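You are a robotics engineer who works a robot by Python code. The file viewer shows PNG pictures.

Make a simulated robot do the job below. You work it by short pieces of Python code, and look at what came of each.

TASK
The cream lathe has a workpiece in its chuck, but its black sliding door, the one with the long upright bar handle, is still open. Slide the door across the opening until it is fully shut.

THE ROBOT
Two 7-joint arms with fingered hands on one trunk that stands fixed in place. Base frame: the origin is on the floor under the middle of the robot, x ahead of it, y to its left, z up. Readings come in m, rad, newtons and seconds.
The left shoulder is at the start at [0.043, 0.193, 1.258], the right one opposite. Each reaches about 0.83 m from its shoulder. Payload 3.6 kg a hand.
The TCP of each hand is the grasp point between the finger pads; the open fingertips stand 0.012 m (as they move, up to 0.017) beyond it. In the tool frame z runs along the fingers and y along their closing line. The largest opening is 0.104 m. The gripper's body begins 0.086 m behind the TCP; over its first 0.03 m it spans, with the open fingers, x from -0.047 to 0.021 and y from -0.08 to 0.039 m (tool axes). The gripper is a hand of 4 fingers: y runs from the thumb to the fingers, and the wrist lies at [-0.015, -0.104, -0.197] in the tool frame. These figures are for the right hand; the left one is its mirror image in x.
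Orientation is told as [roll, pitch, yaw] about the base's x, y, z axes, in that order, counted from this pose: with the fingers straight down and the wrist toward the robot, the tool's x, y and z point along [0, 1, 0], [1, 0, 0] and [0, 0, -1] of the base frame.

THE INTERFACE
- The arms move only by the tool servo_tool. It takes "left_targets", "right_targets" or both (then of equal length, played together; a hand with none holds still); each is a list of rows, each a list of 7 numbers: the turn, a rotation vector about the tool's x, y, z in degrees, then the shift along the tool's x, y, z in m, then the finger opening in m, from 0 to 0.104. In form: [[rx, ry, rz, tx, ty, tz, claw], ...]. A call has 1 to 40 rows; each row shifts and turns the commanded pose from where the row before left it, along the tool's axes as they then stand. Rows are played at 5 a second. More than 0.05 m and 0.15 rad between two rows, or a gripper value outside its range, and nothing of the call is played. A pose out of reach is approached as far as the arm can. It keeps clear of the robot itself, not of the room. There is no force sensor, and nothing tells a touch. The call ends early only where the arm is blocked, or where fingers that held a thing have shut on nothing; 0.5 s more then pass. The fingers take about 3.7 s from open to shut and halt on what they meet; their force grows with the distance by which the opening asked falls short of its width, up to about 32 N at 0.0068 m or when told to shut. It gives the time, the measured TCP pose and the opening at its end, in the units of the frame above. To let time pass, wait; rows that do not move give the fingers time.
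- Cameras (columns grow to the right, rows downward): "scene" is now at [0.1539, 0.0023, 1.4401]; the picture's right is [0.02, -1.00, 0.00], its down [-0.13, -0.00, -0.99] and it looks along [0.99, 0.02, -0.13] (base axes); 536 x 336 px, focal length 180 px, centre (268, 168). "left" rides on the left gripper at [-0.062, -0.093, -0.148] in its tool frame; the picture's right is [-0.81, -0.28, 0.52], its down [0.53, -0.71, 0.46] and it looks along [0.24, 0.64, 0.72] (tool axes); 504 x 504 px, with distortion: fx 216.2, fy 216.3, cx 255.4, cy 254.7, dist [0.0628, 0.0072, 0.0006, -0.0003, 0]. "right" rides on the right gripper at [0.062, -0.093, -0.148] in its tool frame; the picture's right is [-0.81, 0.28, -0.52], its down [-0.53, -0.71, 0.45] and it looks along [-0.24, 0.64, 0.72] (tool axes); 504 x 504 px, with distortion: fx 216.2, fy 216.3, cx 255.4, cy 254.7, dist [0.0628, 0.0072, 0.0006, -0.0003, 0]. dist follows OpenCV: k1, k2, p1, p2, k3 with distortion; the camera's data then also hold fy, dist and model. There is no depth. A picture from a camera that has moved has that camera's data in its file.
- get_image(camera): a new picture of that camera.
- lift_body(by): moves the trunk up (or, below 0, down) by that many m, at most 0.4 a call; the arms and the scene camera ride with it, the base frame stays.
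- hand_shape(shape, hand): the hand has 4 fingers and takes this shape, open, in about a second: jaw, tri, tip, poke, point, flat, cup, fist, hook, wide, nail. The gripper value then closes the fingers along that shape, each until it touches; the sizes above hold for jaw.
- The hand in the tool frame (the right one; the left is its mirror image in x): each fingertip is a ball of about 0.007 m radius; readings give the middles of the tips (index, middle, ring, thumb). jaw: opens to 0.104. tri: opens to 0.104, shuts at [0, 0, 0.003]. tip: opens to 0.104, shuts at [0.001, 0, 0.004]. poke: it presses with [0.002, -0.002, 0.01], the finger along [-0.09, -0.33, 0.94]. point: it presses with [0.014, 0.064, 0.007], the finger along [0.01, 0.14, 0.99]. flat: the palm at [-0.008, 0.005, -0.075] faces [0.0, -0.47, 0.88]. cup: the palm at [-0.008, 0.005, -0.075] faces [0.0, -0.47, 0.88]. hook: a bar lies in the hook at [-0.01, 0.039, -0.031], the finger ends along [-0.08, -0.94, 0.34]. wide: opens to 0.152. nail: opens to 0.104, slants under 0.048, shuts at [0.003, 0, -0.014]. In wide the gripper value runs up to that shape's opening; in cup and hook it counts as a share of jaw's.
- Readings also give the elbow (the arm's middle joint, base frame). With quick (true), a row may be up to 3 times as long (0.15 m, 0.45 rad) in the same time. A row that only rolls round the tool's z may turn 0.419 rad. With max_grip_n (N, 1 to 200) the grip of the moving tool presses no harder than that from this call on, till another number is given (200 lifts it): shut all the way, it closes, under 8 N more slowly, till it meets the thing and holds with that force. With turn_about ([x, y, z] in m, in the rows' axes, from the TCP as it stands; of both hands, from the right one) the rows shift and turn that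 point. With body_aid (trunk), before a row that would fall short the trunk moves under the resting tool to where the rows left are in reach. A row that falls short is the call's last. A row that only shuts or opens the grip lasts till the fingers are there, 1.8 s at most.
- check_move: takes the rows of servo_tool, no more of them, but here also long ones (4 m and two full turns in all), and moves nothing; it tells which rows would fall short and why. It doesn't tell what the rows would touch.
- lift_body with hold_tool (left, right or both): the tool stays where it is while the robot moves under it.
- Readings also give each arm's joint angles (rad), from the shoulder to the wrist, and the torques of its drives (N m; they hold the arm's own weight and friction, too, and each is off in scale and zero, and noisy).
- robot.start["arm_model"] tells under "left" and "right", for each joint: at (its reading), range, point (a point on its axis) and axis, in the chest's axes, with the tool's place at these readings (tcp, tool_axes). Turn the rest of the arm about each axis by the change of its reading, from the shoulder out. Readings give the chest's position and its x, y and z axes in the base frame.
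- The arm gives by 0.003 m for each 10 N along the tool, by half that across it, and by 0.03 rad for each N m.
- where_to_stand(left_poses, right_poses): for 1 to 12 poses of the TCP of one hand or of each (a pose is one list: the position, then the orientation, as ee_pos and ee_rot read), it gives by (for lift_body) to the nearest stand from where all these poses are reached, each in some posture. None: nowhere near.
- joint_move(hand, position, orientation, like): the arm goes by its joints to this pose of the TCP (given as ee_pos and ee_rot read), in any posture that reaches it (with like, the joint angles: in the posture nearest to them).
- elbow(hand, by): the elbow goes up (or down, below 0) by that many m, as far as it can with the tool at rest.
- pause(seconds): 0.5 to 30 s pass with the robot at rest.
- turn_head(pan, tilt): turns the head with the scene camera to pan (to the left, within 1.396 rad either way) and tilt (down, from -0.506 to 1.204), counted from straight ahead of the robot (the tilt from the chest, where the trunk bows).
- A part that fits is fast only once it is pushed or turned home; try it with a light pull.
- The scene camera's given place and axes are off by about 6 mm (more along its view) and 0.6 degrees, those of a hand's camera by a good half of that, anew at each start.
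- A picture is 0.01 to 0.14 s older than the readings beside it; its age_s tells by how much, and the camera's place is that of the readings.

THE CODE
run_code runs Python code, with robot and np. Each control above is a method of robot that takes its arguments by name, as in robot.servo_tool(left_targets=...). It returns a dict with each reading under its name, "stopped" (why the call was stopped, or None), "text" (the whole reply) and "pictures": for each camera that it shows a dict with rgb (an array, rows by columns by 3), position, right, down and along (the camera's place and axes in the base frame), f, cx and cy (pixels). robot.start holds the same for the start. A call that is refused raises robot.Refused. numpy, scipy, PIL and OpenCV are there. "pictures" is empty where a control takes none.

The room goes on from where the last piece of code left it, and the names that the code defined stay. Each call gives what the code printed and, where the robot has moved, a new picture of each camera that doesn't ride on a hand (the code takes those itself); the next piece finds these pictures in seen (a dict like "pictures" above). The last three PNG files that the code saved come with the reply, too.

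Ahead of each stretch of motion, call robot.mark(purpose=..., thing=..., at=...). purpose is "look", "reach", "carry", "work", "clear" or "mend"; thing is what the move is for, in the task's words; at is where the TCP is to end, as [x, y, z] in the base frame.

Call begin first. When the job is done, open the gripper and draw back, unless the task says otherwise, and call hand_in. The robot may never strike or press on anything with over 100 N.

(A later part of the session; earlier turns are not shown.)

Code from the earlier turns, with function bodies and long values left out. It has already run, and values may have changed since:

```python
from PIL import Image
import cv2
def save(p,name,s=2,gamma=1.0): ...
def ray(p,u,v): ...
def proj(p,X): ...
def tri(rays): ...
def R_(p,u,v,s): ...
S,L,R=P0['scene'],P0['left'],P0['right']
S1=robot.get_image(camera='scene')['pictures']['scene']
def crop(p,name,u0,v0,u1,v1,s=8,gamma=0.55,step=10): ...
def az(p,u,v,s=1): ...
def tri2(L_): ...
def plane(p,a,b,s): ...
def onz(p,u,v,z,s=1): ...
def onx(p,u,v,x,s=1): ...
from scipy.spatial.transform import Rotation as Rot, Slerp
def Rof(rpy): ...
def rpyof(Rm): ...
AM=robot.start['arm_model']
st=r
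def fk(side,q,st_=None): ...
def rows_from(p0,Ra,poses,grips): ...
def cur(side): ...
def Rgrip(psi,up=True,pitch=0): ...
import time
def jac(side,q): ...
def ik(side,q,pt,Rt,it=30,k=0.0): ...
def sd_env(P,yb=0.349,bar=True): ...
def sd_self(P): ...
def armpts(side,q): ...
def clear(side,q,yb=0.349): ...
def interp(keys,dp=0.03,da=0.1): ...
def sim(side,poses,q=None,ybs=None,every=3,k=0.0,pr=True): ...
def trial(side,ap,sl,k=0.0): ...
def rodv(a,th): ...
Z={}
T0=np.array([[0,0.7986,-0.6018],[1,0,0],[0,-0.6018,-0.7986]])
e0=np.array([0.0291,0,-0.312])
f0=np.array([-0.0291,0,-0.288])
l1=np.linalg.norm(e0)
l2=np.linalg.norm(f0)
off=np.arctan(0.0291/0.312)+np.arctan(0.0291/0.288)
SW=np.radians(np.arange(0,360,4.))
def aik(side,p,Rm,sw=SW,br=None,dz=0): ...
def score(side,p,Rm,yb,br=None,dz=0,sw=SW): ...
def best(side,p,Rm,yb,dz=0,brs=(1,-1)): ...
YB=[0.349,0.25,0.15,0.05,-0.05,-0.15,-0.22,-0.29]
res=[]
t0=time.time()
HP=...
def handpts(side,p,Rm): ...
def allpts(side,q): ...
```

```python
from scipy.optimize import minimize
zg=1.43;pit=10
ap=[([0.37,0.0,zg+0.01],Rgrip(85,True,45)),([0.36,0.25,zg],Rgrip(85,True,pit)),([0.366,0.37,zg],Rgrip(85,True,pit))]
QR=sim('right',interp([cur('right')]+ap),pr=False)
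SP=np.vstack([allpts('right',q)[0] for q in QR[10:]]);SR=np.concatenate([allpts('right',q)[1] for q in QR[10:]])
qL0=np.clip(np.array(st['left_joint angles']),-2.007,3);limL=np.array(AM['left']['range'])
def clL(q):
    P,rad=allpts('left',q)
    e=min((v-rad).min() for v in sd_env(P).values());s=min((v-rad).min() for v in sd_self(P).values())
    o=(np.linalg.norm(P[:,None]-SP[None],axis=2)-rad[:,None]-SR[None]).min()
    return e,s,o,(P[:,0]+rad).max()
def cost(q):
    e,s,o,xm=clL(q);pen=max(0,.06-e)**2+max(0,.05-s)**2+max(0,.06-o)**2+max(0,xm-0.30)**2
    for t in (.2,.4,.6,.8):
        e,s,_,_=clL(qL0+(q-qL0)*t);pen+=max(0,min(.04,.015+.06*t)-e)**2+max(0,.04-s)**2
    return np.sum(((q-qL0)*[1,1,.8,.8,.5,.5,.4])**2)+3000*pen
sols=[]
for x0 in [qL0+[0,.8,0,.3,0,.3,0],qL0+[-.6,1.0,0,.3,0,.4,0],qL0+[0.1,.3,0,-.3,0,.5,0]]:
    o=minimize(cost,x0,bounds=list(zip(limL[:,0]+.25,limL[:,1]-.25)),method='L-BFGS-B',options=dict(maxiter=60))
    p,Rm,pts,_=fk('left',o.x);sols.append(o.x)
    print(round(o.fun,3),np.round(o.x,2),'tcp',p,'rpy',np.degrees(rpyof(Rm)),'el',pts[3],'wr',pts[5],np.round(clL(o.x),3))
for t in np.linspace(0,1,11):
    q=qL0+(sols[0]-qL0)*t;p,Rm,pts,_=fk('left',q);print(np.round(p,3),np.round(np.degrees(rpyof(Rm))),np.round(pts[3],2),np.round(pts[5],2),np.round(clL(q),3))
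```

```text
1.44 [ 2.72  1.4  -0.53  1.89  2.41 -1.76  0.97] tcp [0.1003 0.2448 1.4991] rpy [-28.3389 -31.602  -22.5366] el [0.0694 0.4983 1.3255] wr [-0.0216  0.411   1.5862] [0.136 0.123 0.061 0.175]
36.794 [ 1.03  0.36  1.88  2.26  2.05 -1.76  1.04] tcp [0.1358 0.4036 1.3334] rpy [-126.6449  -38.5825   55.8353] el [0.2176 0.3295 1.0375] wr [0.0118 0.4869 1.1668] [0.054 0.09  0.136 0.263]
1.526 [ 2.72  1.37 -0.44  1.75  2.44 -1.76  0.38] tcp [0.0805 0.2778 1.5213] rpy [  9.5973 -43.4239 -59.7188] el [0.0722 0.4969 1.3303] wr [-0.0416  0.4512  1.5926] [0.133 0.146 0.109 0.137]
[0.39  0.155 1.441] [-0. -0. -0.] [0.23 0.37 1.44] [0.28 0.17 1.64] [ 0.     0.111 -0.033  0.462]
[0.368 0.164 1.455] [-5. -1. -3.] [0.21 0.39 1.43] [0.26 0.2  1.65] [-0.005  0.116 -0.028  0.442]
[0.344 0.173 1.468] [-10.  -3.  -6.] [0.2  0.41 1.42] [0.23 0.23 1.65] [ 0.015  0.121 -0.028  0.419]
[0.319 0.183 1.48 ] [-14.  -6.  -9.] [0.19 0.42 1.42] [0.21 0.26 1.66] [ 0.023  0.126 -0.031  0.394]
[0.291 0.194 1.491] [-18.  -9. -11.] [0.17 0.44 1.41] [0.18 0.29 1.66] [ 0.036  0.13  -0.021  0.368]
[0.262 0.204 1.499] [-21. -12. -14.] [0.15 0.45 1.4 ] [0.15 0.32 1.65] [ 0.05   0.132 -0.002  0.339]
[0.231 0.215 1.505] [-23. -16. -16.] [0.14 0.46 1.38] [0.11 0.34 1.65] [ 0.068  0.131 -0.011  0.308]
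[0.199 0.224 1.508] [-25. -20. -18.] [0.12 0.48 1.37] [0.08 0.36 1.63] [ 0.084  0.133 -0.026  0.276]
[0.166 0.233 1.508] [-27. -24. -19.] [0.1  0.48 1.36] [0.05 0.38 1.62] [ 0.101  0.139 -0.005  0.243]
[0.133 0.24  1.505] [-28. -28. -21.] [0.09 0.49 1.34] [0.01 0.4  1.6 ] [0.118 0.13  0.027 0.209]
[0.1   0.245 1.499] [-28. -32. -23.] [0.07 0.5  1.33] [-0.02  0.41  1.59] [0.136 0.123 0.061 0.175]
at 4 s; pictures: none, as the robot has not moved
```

```python
from scipy.interpolate import PchipInterpolator, CubicSpline
def spl(keys,n):
    t=np.array([k[0] for k in keys],float);Ra=keys[0][2]
    P=PchipInterpolator(t,np.array([k[1] for k in keys]));V=PchipInterpolator(t,np.array([Rot.from_matrix(Ra.T@k[2]).as_rotvec() for k in keys]))
    ts=np.clip(np.arange(1,n+1),t[0],t[-1])
    return [(P(u),Ra@Rot.from_rotvec(V(u)).as_matrix()) for u in ts]
D=lambda *a:Rof(np.radians(a))
N=24
LK=[(0,*cur('left')),(4,[0.33,0.153,1.48],D(-11,-5,-7)),(8,[0.245,0.185,1.51],D(-20,-15,-17)),(13,[0.14,0.245,1.515],D(-20,-28,-30)),(17,[0.085,0.29,1.50],D(-15,-34,-38))]
LP=spl(LK,N)
QL=sim('left',LP,every=2)
for i,((p,Rm),q) in enumerate(zip(LP[:17],QL)):
    o=score('left',p,Rm,0.349,br=-1);ok=o['jm']>-0.01;j=np.argmin(np.linalg.norm(o['el']-fk('left',q)[2][3],axis=1))
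    print(i,'sw',np.degrees(SW[j]).round(),'feas',np.degrees(SW[ok])[[0,-1]].round(),ok.sum(),'worst',o['env'][ok].min().round(3),'at',np.degrees(SW[ok][o['env'][ok].argmin()]).round(),'near',o['env'][j-6:j+7:3].round(3))
RK=[(0,*cur('right')),(8,[0.41,-0.11,1.455],Rgrip(88,True,66)),(16,[0.365,0.08,1.44],Rgrip(86,True,32)),(24,[0.358,0.27,zg],Rgrip(85,True,pit))]
RP=spl(RK,N);QR=sim('right',RP,every=3)
for i in range(0,N,2):
    A,ra=allpts('left',QL[i]);B,rb=allpts('right',QR[i]);print(i,(np.linalg.norm(A[:,None]-B[None],axis=2)-ra[:,None]-rb[None]).min().round(3),round(min((v-rb).min() for v in sd_env(B).values()),3),end=' | ')
lr=rows_from(*cur('left'),LP,[0.104]*N);rr=rows_from(*cur('right'),RP,np.interp(range(N),[0,14],[0.104,0.06]))
print(np.abs(np.array(lr)).max(0),np.abs(np.array(rr)).max(0))
print(robot.check_move(left_targets=lr,right_targets=rr)['text'])
ext=[([0.366,0.37,zg],Rgrip(85,True,pit)),([0.366,0.0,zg],Rgrip(85,True,pit)),([0.366,-0.27,zg],Rgrip(72,True,pit))]
print(robot.check_move(left_targets=lr+[[0]*6+[0.104]]*3,right_targets=rows_from(*cur('right'),RP+ext,[0.06]*(N+3)))['text'])
```

```text
0 [0.38 0.15 1.45] q [ 2.63  0.71 -1.14  1.65  1.71 -2.    1.  ] el [0.22 0.38 1.44] wr [0.27 0.18 1.65] e0.000 Lh 0.016 chest 0.113
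2 [0.35 0.15 1.47] q [ 2.65  0.76 -1.06  1.68  1.79 -1.97  1.03] el [0.21 0.39 1.44] wr [0.24 0.21 1.66] e0.000 Lh 0.016 chest 0.117
4 [0.31 0.16 1.49] q [ 2.67  0.83 -0.96  1.72  1.89 -1.93  1.05] el [0.19 0.41 1.43] wr [0.2  0.24 1.66] e0.000 Lh 0.021 chest 0.122
6 [0.27 0.17 1.51] q [ 2.68  0.94 -0.85  1.76  2.   -1.89  1.03] el [0.17 0.43 1.41] wr [0.15 0.28 1.66] e0.000 Lh 0.036 chest 0.129
8 [0.22 0.2  1.51] q [ 2.68  1.05 -0.75  1.8   2.11 -1.85  0.98] el [0.15 0.45 1.39] wr [0.11 0.33 1.65] e0.000 Lh 0.057 chest 0.135
10 [0.18 0.22 1.51] q [ 2.68  1.16 -0.65  1.81  2.23 -1.83  0.91] el [0.12 0.47 1.37] wr [0.06 0.37 1.64] e0.000 Lh 0.081 chest 0.141
12 [0.14 0.24 1.52] q [ 2.69  1.24 -0.57  1.78  2.32 -1.84  0.83] el [0.1  0.48 1.36] wr [0.03 0.4  1.63] e0.000 Lh 0.1 chest 0.145
14 [0.11 0.27 1.51] q [ 2.69  1.31 -0.51  1.75  2.4  -1.86  0.76] el [0.09 0.49 1.34] wr [-0.    0.43  1.61] e0.000 Lh 0.116 chest 0.148
16 [0.08 0.29 1.5 ] q [ 2.68  1.39 -0.46  1.72  2.47 -1.89  0.68] el [0.07 0.5  1.33] wr [-0.03  0.46  1.6 ] e0.000 Lh 0.133 chest 0.15
18 [0.08 0.29 1.5 ] q [ 2.68  1.39 -0.46  1.72  2.47 -1.89  0.68] el [0.07 0.5  1.33] wr [-0.03  0.46  1.6 ] e0.000 Lh 0.133 chest 0.15
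20 [0.08 0.29 1.5 ] q [ 2.68  1.39 -0.46  1.72  2.47 -1.89  0.68] el [0.07 0.5  1.33] wr [-0.03  0.46  1.6 ] e0.000 Lh 0.133 chest 0.15
22 [0.08 0.29 1.5 ] q [ 2.68  1.39 -0.46  1.72  2.47 -1.89  0.68] el [0.07 0.5  1.33] wr [-0.03  0.46  1.6 ] e0.000 Lh 0.133 chest 0.15
23 [0.08 0.29 1.5 ] q [ 2.68  1.39 -0.46  1.72  2.47 -1.89  0.68] el [0.07 0.5  1.33] wr [-0.03  0.46  1.6 ] e0.000 Lh 0.133 chest 0.15
0 sw 76.0 feas [76. 92.] 5 worst 0.018 at 76.0 near [0.027 0.012 0.018 0.041 0.065]
1 sw 72.0 feas [68. 88.] 6 worst 0.013 at 68.0 near [0.023 0.009 0.018 0.044 0.078]
2 sw 64.0 feas [64. 84.] 6 worst 0.013 at 64.0 near [0.025 0.007 0.013 0.039 0.073]
3 sw 60.0 feas [56. 76.] 6 worst 0.01 at 56.0 near [0.018 0.005 0.017 0.047 0.082]
4 sw 52.0 feas [48. 68.] 6 worst 0.011 at 48.0 near [0.011 0.002 0.02  0.053 0.085]
5 sw 40.0 feas [36. 56.] 6 worst 0.014 at 36.0 near [0.005 0.001 0.024 0.061 0.089]
6 sw 28.0 feas [20. 40.] 6 worst 0.013 at 20.0 near [-0.003  0.004  0.035  0.076  0.1  ]
7 sw 16.0 feas [ 8. 28.] 6 worst 0.021 at 8.0 near []
8 sw 4.0 feas [  0. 356.] 7 worst 0.015 at 352.0 near []
9 sw 356.0 feas [  0. 356.] 6 worst 0.031 at 344.0 near [-0.     0.031  0.072]
10 sw 348.0 feas [332. 356.] 7 worst 0.028 at 332.0 near [0.007 0.041 0.082]
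11 sw 340.0 feas [328. 348.] 6 worst 0.045 at 328.0 near [0.011 0.045 0.085 0.129]
12 sw 336.0 feas [324. 344.] 6 worst 0.055 at 324.0 near [0.021 0.055 0.095 0.138]
13 sw 336.0 feas [320. 340.] 6 worst 0.061 at 320.0 near [0.038 0.074 0.114 0.158]
14 sw 332.0 feas [320. 336.] 5 worst 0.076 at 320.0 near [0.041 0.076 0.116 0.158 0.169]
15 sw 332.0 feas [316. 336.] 6 worst 0.077 at 316.0 near [0.054 0.089 0.129 0.17  0.177]
16 sw 332.0 feas [320. 332.] 4 worst 0.1 at 320.0 near [0.064 0.1   0.139 0.178 0.185]
0 [ 0.45 -0.21  1.47] q [ 2.6   0.69 -1.21  1.32 -1.6   1.96 -2.47] el [ 0.23 -0.37  1.44] wr [ 0.35 -0.23  1.66] e0.000 jamb 0.073 chest 0.109
3 [ 0.43 -0.17  1.46] q [ 2.57  0.71 -1.14  1.44 -1.5   1.91 -2.24] el [ 0.23 -0.38  1.43] wr [ 0.33 -0.22  1.65] e0.000 jamb 0.083 chest 0.112
6 [ 0.42 -0.13  1.46] q [ 2.52  0.73 -1.09  1.58 -1.43  1.82 -2.  ] el [ 0.24 -0.38  1.42] wr [ 0.31 -0.21  1.64] e0.000 jamb 0.091 chest 0.113
9 [ 0.4  -0.07  1.45] q [ 2.47  0.73 -1.04  1.75 -1.4   1.66 -1.71] el [ 0.24 -0.38  1.41] wr [ 0.29 -0.18  1.61] e0.000 Rh 0.09 chest 0.114
12 [0.38 0.   1.45] q [ 2.42  0.7  -1.02  1.94 -1.47  1.44 -1.36] el [ 0.25 -0.37  1.4 ] wr [ 0.26 -0.14  1.57] e0.000 jamb 0.094 head 0.106
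15 [0.36 0.08 1.44] q [ 2.38  0.59 -1.06  2.06 -1.69  1.27 -1.  ] el [ 0.28 -0.34  1.4 ] wr [ 0.25 -0.09  1.53] e0.000 jamb 0.076 head 0.056
18 [0.36 0.15 1.44] q [ 2.35  0.42 -1.13  2.09 -1.97  1.2  -0.69] el [ 0.3  -0.29  1.4 ] wr [ 0.24 -0.03  1.5 ] e0.000 jamb 0.073 head 0.035
21 [0.36 0.22 1.43] q [ 2.32  0.21 -1.2   2.03 -2.25  1.18 -0.45] el [ 0.32 -0.23  1.4 ] wr [0.24 0.04 1.47] e0.000 jamb 0.109 head 0.028
23 [0.36 0.27 1.43] q [ 2.3   0.07 -1.25  1.94 -2.41  1.18 -0.34] el [ 0.33 -0.19  1.39] wr [0.24 0.08 1.45] e0.000 door 0.098 head 0.031
0 0.219 0.073 | 2 0.238 0.079 | 4 0.258 0.087 | 6 0.252 0.091 | 8 0.25 0.09 | 10 0.249 0.09 | 12 0.242 0.094 | 14 0.234 0.082 | 16 0.226 0.071 | 18 0.195 0.045 | 20 0.172 0.004 | 22 0.152 0.002 | [1.8459 3.0703 3.3924 0.0029 0.0235 0.0126 0.104 ] [0.1915 4.6482 0.2519 0.0186 0.008  0.0233 0.104 ]
every row is in reach
left fingertips at the last pose, as now bent (base frame): [[0.119, 0.255, 1.532], [0.132, 0.265, 1.528], [0.144, 0.278, 1.528], [0.047, 0.319, 1.466]]
right fingertips at the last pose, as now bent (base frame): [[0.416, 0.27, 1.435], [0.417, 0.268, 1.418], [0.416, 0.261, 1.402], [0.299, 0.278, 1.429]]
every row is in reach
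left fingertips at the last pose, as now bent (base frame): [[0.119, 0.255, 1.532], [0.132, 0.265, 1.528], [0.144, 0.278, 1.528], [0.047, 0.319, 1.466]]
right fingertips at the last pose, as now bent (base frame): [[0.422, -0.283, 1.436], [0.422, -0.285, 1.419], [0.42, -0.292, 1.403], [0.31, -0.249, 1.43]]
at 4 s; pictures: scene
```

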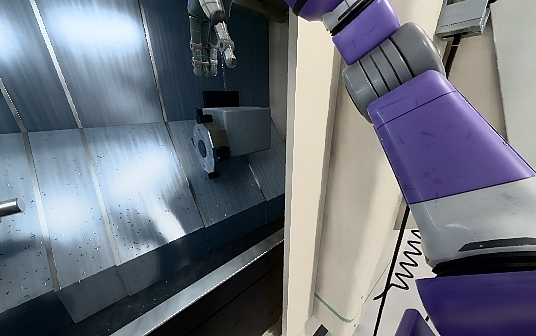

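```python
robot.mark(purpose='look',thing='door handle',at=list(st['right_ee_pos']))
st=robot.turn_head(pan=0.45,tilt=0.1)
S3=robot.get_image(camera='scene')['pictures']['scene']
qk=PchipInterpolator([0,4,9,17],[qL0,[2.76,0.74,-1.16,1.58,1.80,-1.95,1.0],[2.84,1.0,-0.93,1.60,2.02,-1.93,0.92],[2.68,1.39,-0.50,1.74,2.42,-1.87,0.68]])
p00=fk('left',qL0)[0];dp=cur('left')[0]-p00
LP=[(fk('left',qk(min(i,17)))[0]+dp,Rot.from_matrix(fk('left',qk(min(i,17)))[1]).as_matrix()) for i in range(1,N+1)]
QL=sim('left',LP,pr=False)
for i,((p,Rm),q) in enumerate(zip(LP[:17],QL)):
    o=score('left',p,Rm,0.349,br=-1,sw=np.radians(np.arange(0,360,1.)));ok=o['jm']>-0.005
    H,rh=handpts('left',p,Rm)
    print(i,p.round(3),np.degrees(rpyof(Rm)).round(),'el',fk('left',q)[2][3].round(3),clear('left',q),'worst',o['env'][ok].min().round(3),'hand',round(min((v-rh).min() for v in sd_env(H).values()),3))
RK=[(0,*cur('right')),(8,[0.41,-0.11,1.455],Rgrip(88,True,66)),(16,[0.362,0.08,1.44],Rgrip(87,True,32)),(24,[0.352,0.27,zg],Rgrip(85,True,pit))]
RP=spl(RK,N)
lr=rows_from(*cur('left'),LP,[0.104]*N);rr=rows_from(*cur('right'),RP,np.interp(range(N),[0,13],[0.101,0.062]))
print(robot.check_move(left_targets=lr,right_targets=rr)['text'])
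print(robot.check_move(left_targets=lr+[[0]*6+[0.104]]*3,right_targets=rows_from(*cur('right'),RP+ext,[0.06]*(N+3)))['text'])
save(S3,'s3.png',3,0.55)
```

```text
0 [0.383 0.152 1.458] [-3. -2. -0.] el [0.222 0.371 1.443] ('Lh', np.float64(0.019), 'chest', np.float64(0.111)) worst 0.019 hand 0.002
1 [0.373 0.152 1.474] [-5. -3. -1.] el [0.217 0.372 1.447] ('Lh', np.float64(0.022), 'chest', np.float64(0.111)) worst 0.021 hand 0.002
2 [0.363 0.153 1.487] [-7. -4. -2.] el [0.211 0.376 1.449] ('Lh', np.float64(0.024), 'chest', np.float64(0.112)) worst 0.023 hand 0.006
3 [0.351 0.156 1.496] [-9. -5. -3.] el [0.206 0.38  1.45 ] ('Lh', np.float64(0.025), 'chest', np.float64(0.113)) worst 0.025 hand 0.014
4 [0.337 0.162 1.506] [-11.  -5.  -4.] el [0.198 0.387 1.448] ('Lh', np.float64(0.026), 'chest', np.float64(0.115)) worst 0.026 hand 0.026
5 [0.317 0.174 1.519] [-14.  -7.  -6.] el [0.187 0.399 1.445] ('Lh', np.float64(0.03), 'chest', np.float64(0.119)) worst 0.028 hand 0.041
6 [0.293 0.19  1.531] [-17. -10.  -8.] el [0.174 0.413 1.438] ('Lh', np.float64(0.036), 'chest', np.float64(0.123)) worst 0.033 hand 0.063
7 [0.269 0.206 1.541] [-19. -13. -10.] el [0.161 0.427 1.43 ] ('Lh', np.float64(0.046), 'chest', np.float64(0.127)) worst 0.041 hand 0.085
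8 [0.246 0.221 1.546] [-21. -16. -12.] el [0.15  0.439 1.42 ] ('Lh', np.float64(0.055), 'chest', np.float64(0.13)) worst 0.049 hand 0.084
9 [0.226 0.233 1.548] [-23. -18. -14.] el [0.141 0.449 1.41 ] ('Lh', np.float64(0.064), 'chest', np.float64(0.134)) worst 0.054 hand 0.088
10 [0.207 0.244 1.547] [-23. -21. -17.] el [0.131 0.458 1.399] ('Lh', np.float64(0.074), 'chest', np.float64(0.136)) worst 0.06 hand 0.097
11 [0.188 0.254 1.544] [-24. -23. -20.] el [0.122 0.467 1.388] ('Lh', np.float64(0.083), 'chest', np.float64(0.139)) worst 0.064 hand 0.106
12 [0.169 0.264 1.539] [-23. -26. -22.] el [0.113 0.475 1.376] ('Lh', np.float64(0.092), 'chest', np.float64(0.142)) worst 0.07 hand 0.11
13 [0.151 0.272 1.532] [-22. -28. -25.] el [0.103 0.482 1.363] ('Lh', np.float64(0.102), 'chest', np.float64(0.144)) worst 0.073 hand 0.117
14 [0.135 0.279 1.523] [-21. -30. -28.] el [0.093 0.489 1.35 ] ('Lh', np.float64(0.112), 'chest', np.float64(0.147)) worst 0.076 hand 0.125
15 [0.119 0.284 1.513] [-19. -32. -31.] el [0.082 0.494 1.337] ('Lh', np.float64(0.123), 'chest', np.float64(0.149)) worst 0.08 hand 0.133
16 [0.104 0.288 1.502] [-17. -34. -34.] el [0.071 0.498 1.324] ('Lh', np.float64(0.134), 'chest', np.float64(0.15)) worst 0.083 hand 0.142
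every row is in reach
left fingertips at the last pose, as now bent (base frame): [[0.141, 0.255, 1.534], [0.153, 0.266, 1.529], [0.164, 0.279, 1.529], [0.064, 0.315, 1.468]]
right fingertips at the last pose, as now bent (base frame): [[0.41, 0.27, 1.435], [0.411, 0.268, 1.418], [0.41, 0.261, 1.402], [0.293, 0.278, 1.429]]
every row is in reach
left fingertips at the last pose, as now bent (base frame): [[0.141, 0.255, 1.534], [0.153, 0.266, 1.529], [0.164, 0.279, 1.529], [0.064, 0.315, 1.468]]
right fingertips at the last pose, as now bent (base frame): [[0.422, -0.283, 1.435], [0.422, -0.285, 1.419], [0.42, -0.292, 1.403], [0.31, -0.249, 1.43]]
at 5 s; pictures: scene, s3.png
```

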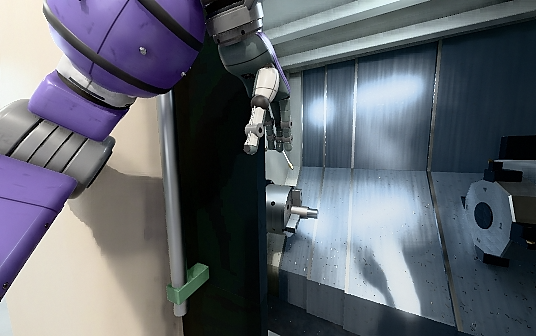

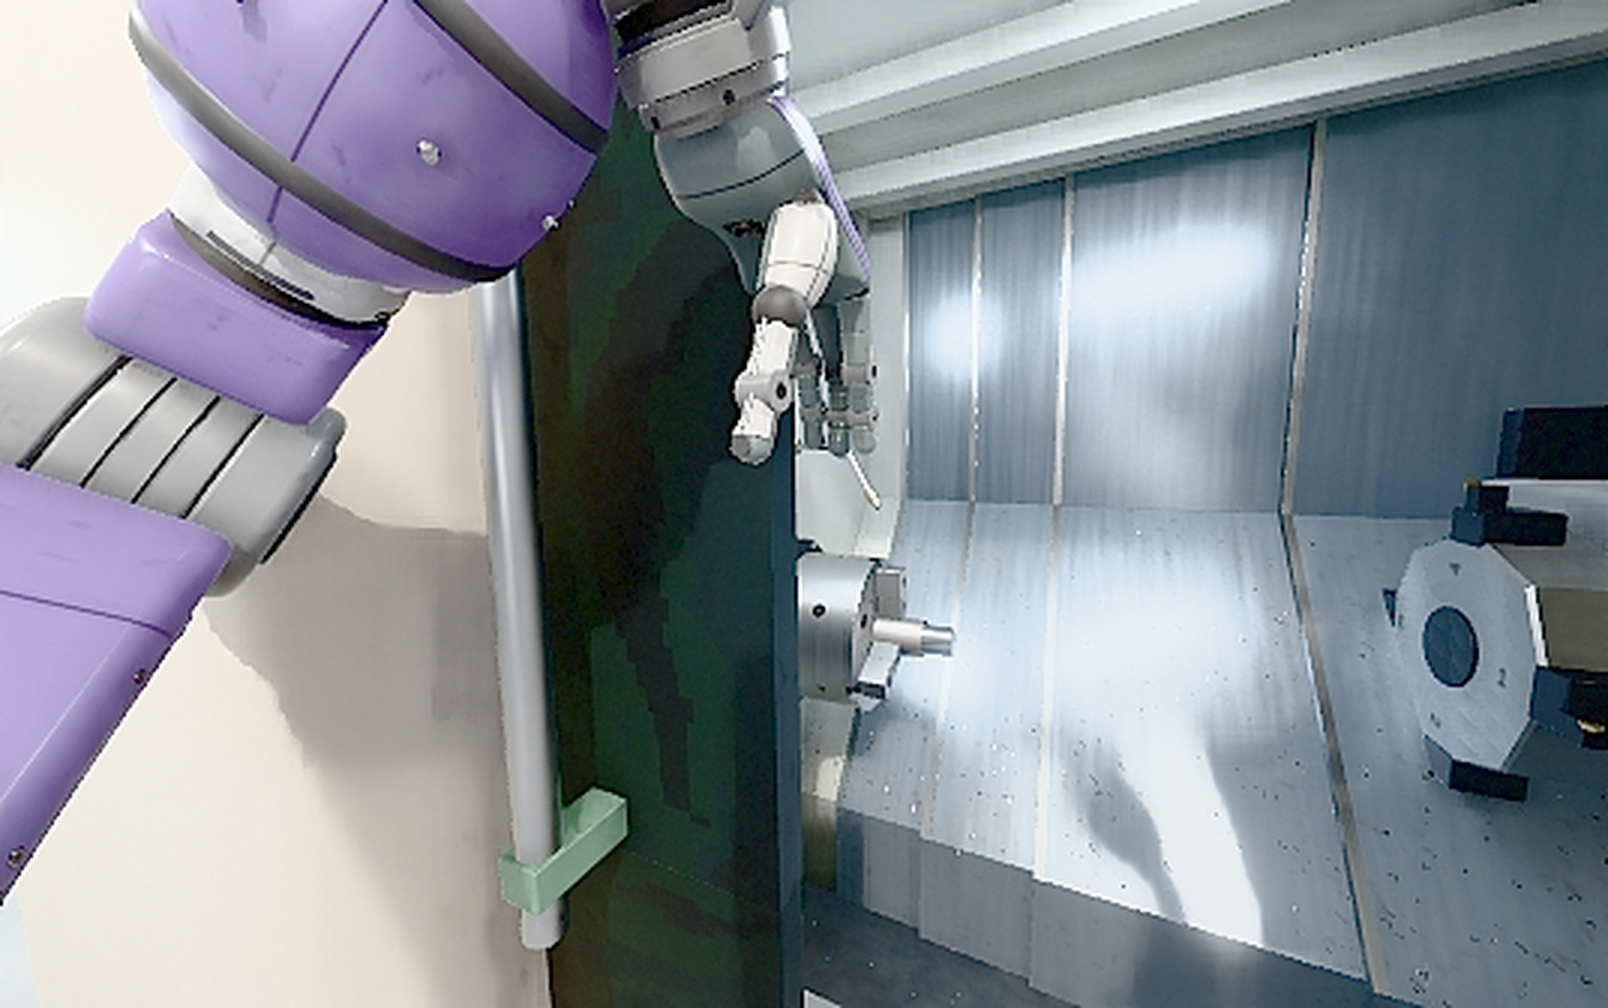

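```python
bump=PchipInterpolator([0,1,2.5,8,30],[0,0.6,1,0,0])
LP2=[(p+float(bump(i+1))*np.array([-0.003,-0.012,0.003]),Rm) for i,(p,Rm) in enumerate(LP)]
QL=sim('left',LP2[:9],every=1)
print([round(min((v-handpts('left',p,Rm)[1]).min() for v in sd_env(handpts('left',p,Rm)[0]).values()),3) for p,Rm in LP2[:6]])
lr=rows_from(*cur('left'),LP2,[0.104]*N)
c=robot.check_move(left_targets=lr,right_targets=rr);print(c['text'].split('\n')[0])
if c['text'].startswith('every row'):
    robot.mark(purpose='reach',thing='door handle',at=[0.352,0.27,zg])
    st=robot.servo_tool(left_targets=lr,right_targets=rr)
    print(st['text'])
    P1={c:robot.get_image(camera=c)['pictures'][c] for c in ('scene','left','right')}
    for c in P1: save(P1[c],c+'1.png',3 if c=='scene' else 2,0.6)
```

```text
0 [0.38 0.14 1.46] q [ 2.65  0.67 -1.15  1.61  1.69 -2.    1.01] el [0.22 0.37 1.45] wr [0.27 0.17 1.65] e0.000 Lh 0.022 chest 0.11
1 [0.37 0.14 1.48] q [ 2.67  0.66 -1.12  1.59  1.71 -2.    1.03] el [0.22 0.36 1.45] wr [0.26 0.17 1.67] e0.000 Lh 0.026 chest 0.109
2 [0.36 0.14 1.49] q [ 2.69  0.67 -1.09  1.58  1.73 -2.    1.03] el [0.21 0.37 1.45] wr [0.24 0.18 1.68] e0.000 Lh 0.028 chest 0.11
3 [0.35 0.15 1.5 ] q [ 2.71  0.69 -1.07  1.57  1.76 -2.    1.03] el [0.21 0.37 1.45] wr [0.23 0.2  1.68] e0.000 Lh 0.028 chest 0.111
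4 [0.34 0.16 1.51] q [ 2.72  0.73 -1.03  1.58  1.79 -2.    1.03] el [0.2  0.38 1.45] wr [0.22 0.22 1.69] e0.000 Lh 0.028 chest 0.114
5 [0.32 0.17 1.52] q [ 2.73  0.78 -0.99  1.58  1.83 -2.    1.01] el [0.19 0.4  1.45] wr [0.19 0.24 1.69] e0.000 Lh 0.03 chest 0.118
6 [0.29 0.19 1.53] q [ 2.75  0.85 -0.93  1.59  1.88 -1.99  0.99] el [0.17 0.41 1.44] wr [0.17 0.28 1.69] e0.000 Lh 0.036 chest 0.123
7 [0.27 0.21 1.54] q [ 2.76  0.91 -0.87  1.6   1.93 -1.98  0.96] el [0.16 0.43 1.43] wr [0.14 0.31 1.69] e0.000 Lh 0.045 chest 0.127
8 [0.25 0.22 1.55] q [ 2.77  0.97 -0.82  1.6   1.98 -1.98  0.94] el [0.15 0.44 1.42] wr [0.12 0.34 1.69] e0.000 Lh 0.055 chest 0.13
[np.float64(0.009), np.float64(0.014), np.float64(0.017), np.float64(0.021), np.float64(0.029), np.float64(0.043)]
every row is in reach
t: 10.7
left_ee_pos: [0.1041, 0.2863, 1.501]
left_ee_rot: [-0.292, -0.584, -0.6]
left_grip_width: 0.1038
left_shape: jaw
left_fingertips: [[-0.0067, 0.0581, 0.003], [0.011, 0.0588, 0.0041], [0.0273, 0.0602, -0.0006], [-0.0001, -0.059, 0.0022]]
left_joint angles: [2.702, 1.401, -0.527, 1.747, 2.429, -1.861, 0.675]
left_joint torques: [0.19, -8.5, -0.91, -1.12, -0.41, 0.93, 0.03]
left_elbow: [0.0684, 0.4966, 1.3232]
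right_ee_pos: [0.3502, 0.2706, 1.4286]
right_ee_rot: [1.395, 0.002, -0.087]
right_grip_width: 0.0613
right_shape: jaw
right_fingertips: [[0.0067, 0.0387, 0.0043], [-0.0112, 0.039, 0.0033], [-0.0271, 0.0385, 0.0002], [0.0003, -0.0388, 0.0029]]
right_joint angles: [2.344, 0.066, -1.265, 1.953, -2.4, 1.183, -0.286]
right_joint torques: [12.21, 3.18, 7.57, -3.86, -1.01, -0.16, 0.06]
right_elbow: [0.3227, -0.1817, 1.3991]
left joints allow a turn about the tool's z of: [1.571, -0.349]
right joints allow a turn about the tool's z of: [6.283, -0.524]
trunk travel left (down, up): [-0.483, 0.053]
chest position: [0.0252, -0.0002, 1.2632]
chest axes: [[0.9481, 0.0, -0.318], [0.0, 1.0, 0.0], [0.318, 0.0, 0.9481]]
head pan, tilt: [0.45, 0.101]
at 11 s; pictures: scene, scene1.png, left1.png, right1.png
```

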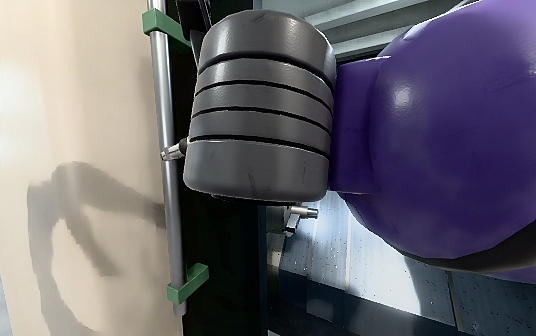

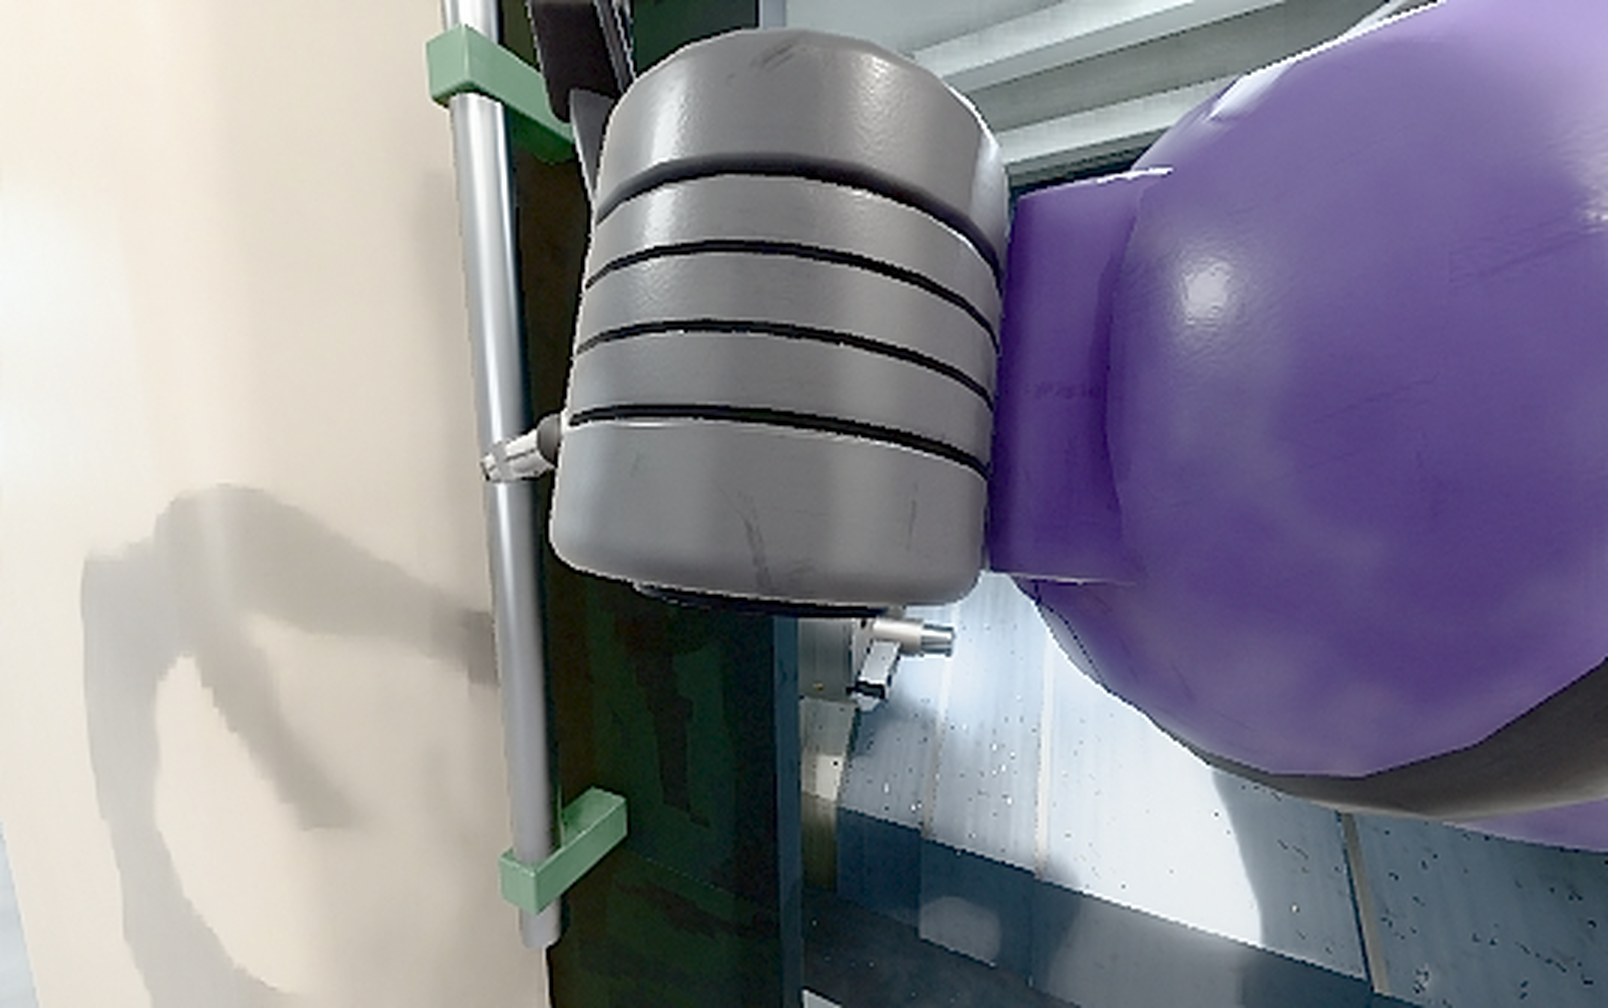

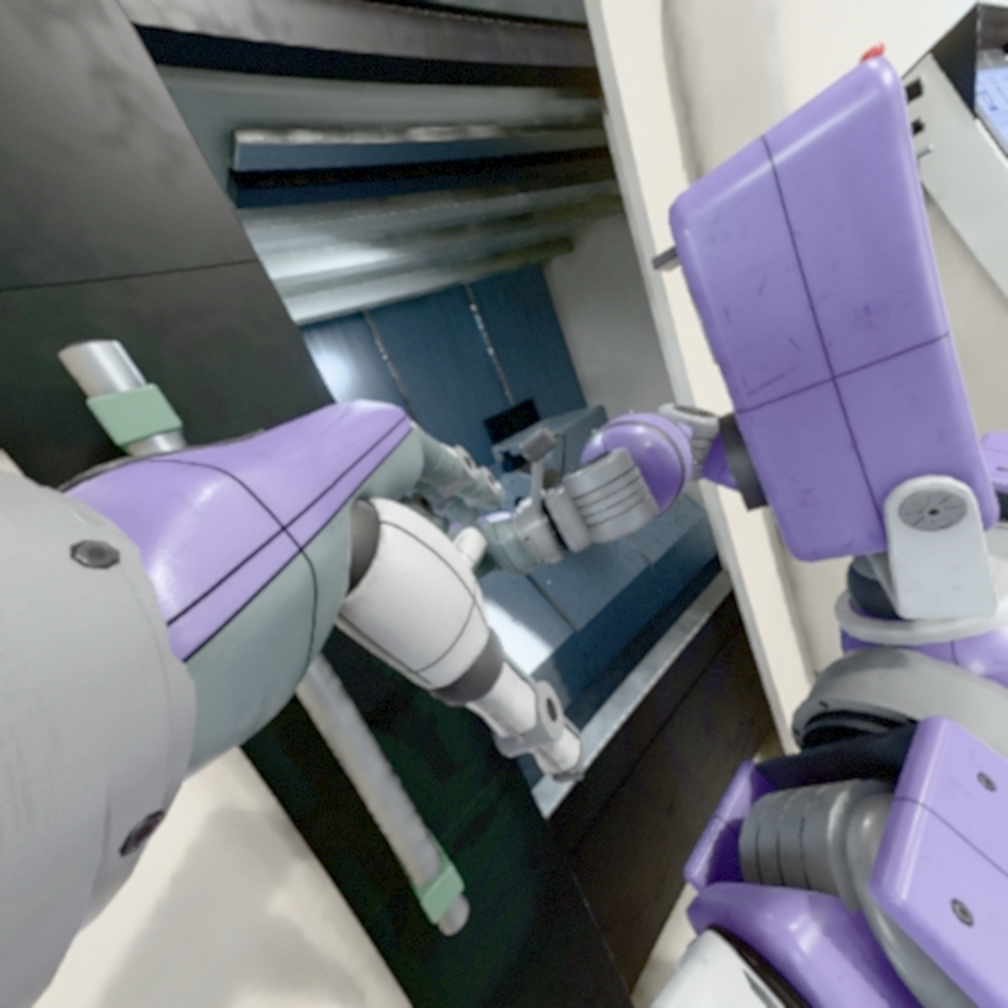

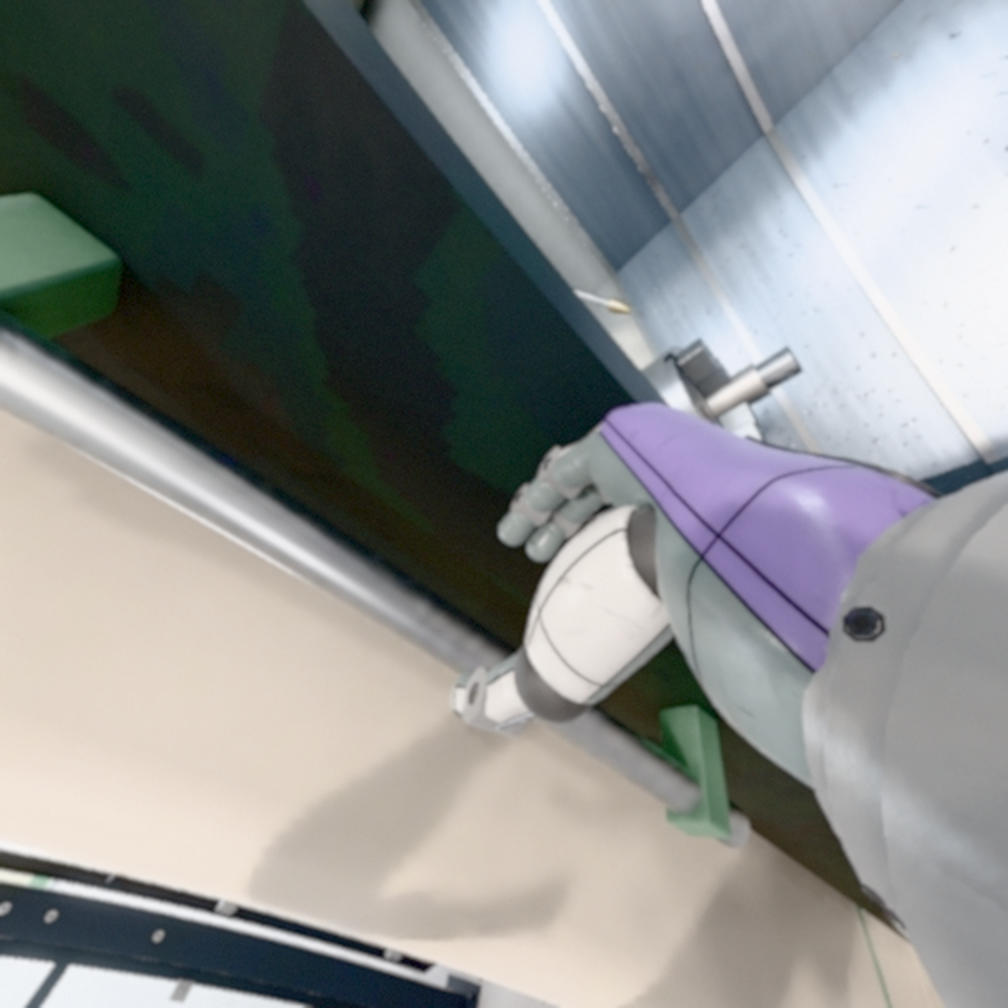

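```python
L1,R1,S4=P1['left'],P1['right'],P1['scene']
print('L1 bar',[az(L1,u,v,2) for u,v in [(300,697),(325,657),(412,885),(443,853),(60,355),(120,342)]])
print('R1 bar',[az(R1,u,v,2) for u,v in [(5,410),(200,520),(440,660),(660,797),(20,318),(500,645),(660,752)]])
print('low br door-left top',tri([ray(S1,272.5,241.5),ray(L,233,372),R_(R1,661,710,2),R_(S4,592,789,3)]))
print('low br door-right top',tri([ray(S1,282.3,247),R_(R1,697,705,2),R_(S4,627,797,3)]))
print('low br front-left top',tri([ray(S1,248.3,255.8),ray(L,242,420),R_(R1,666,815,2),R_(L1,417,897,2)]))
print('low br front-right top',tri([ray(S1,257.8,263),ray(L,257.5,415),R_(R1,708,822,2),R_(L1,452,866,2)]))
def overlay(p,name,bx,by,s=2,box=None):
    im=(255*(p['rgb']/255.)**0.5).astype(np.uint8);im=cv2.resize(im,None,fx=s,fy=s,interpolation=cv2.INTER_CUBIC)
    d=np.array([bx,by])-p['position'][:2];n=np.array([-d[1],d[0]])/np.linalg.norm(d)
    lines=[(np.array([bx,by])+0.015*n,(255,0,0)),(np.array([bx,by])-0.015*n,(255,0,0)),(np.array([0.432,by-0.144]),(255,255,0))]
    for xy,col in lines:
        X=np.array([[*xy,z] for z in np.arange(1.1,1.75,0.01)])
        X=X[(X-p['position'])@p['along']>0.03]
        if len(X):
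          for u,v in proj(p,X):
            if abs(u)<2000 and abs(v)<2000: cv2.circle(im,(int((u+.5)*s),int((v+.5)*s)),1,col,-1)
    Image.fromarray(im).save(name)
overlay(L1,'o1.png',0.366,0.349,3);overlay(R1,'o2.png',0.366,0.349,3);overlay(L,'o3.png',0.366,0.349)
```

```text
L1 bar [(array([-0.0435,  0.3637]), np.float64(0.9196936695168507)), (array([-0.0435,  0.3637]), np.float64(-3.32647728556283)), (array([-0.0435,  0.3637]), np.float64(1.3042612297185108)), (array([-0.0435,  0.3637]), np.float64(-3.6206392967377203)), (array([-0.0435,  0.3637]), np.float64(0.882157840148963)), (array([-0.0435,  0.3637]), np.float64(-3.4035606188459835))]
R1 bar [(array([0.2454, 0.1457]), np.float64(63.907612690812904)), (array([0.2454, 0.1457]), np.float64(63.932304517020505)), (array([0.2454, 0.1457]), np.float64(63.540757474731606)), (array([0.2454, 0.1457]), np.float64(62.880406158591434)), (array([0.2454, 0.1457]), np.float64(56.692276866260784)), (array([0.2454, 0.1457]), np.float64(57.53425585706693)), (array([0.2454, 0.1457]), np.float64(56.810462487372604))]
low br door-left top (array([0.4247, 0.3624, 1.1847]), [0.0034, 0.0023, 0.0029, 0.0027])
low br door-right top (array([0.4213, 0.3263, 1.1896]), [0.0021, 0.0025, 0.0042])
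low br front-left top (array([0.3524, 0.3716, 1.174 ]), [0.0045, 0.0037, 0.0016, 0.0027])
low br front-right top (array([0.3487, 0.3369, 1.1745]), [0.0062, 0.0027, 0.0009, 0.0048])
at 11 s; pictures: o1.png, o2.png, o3.png
```

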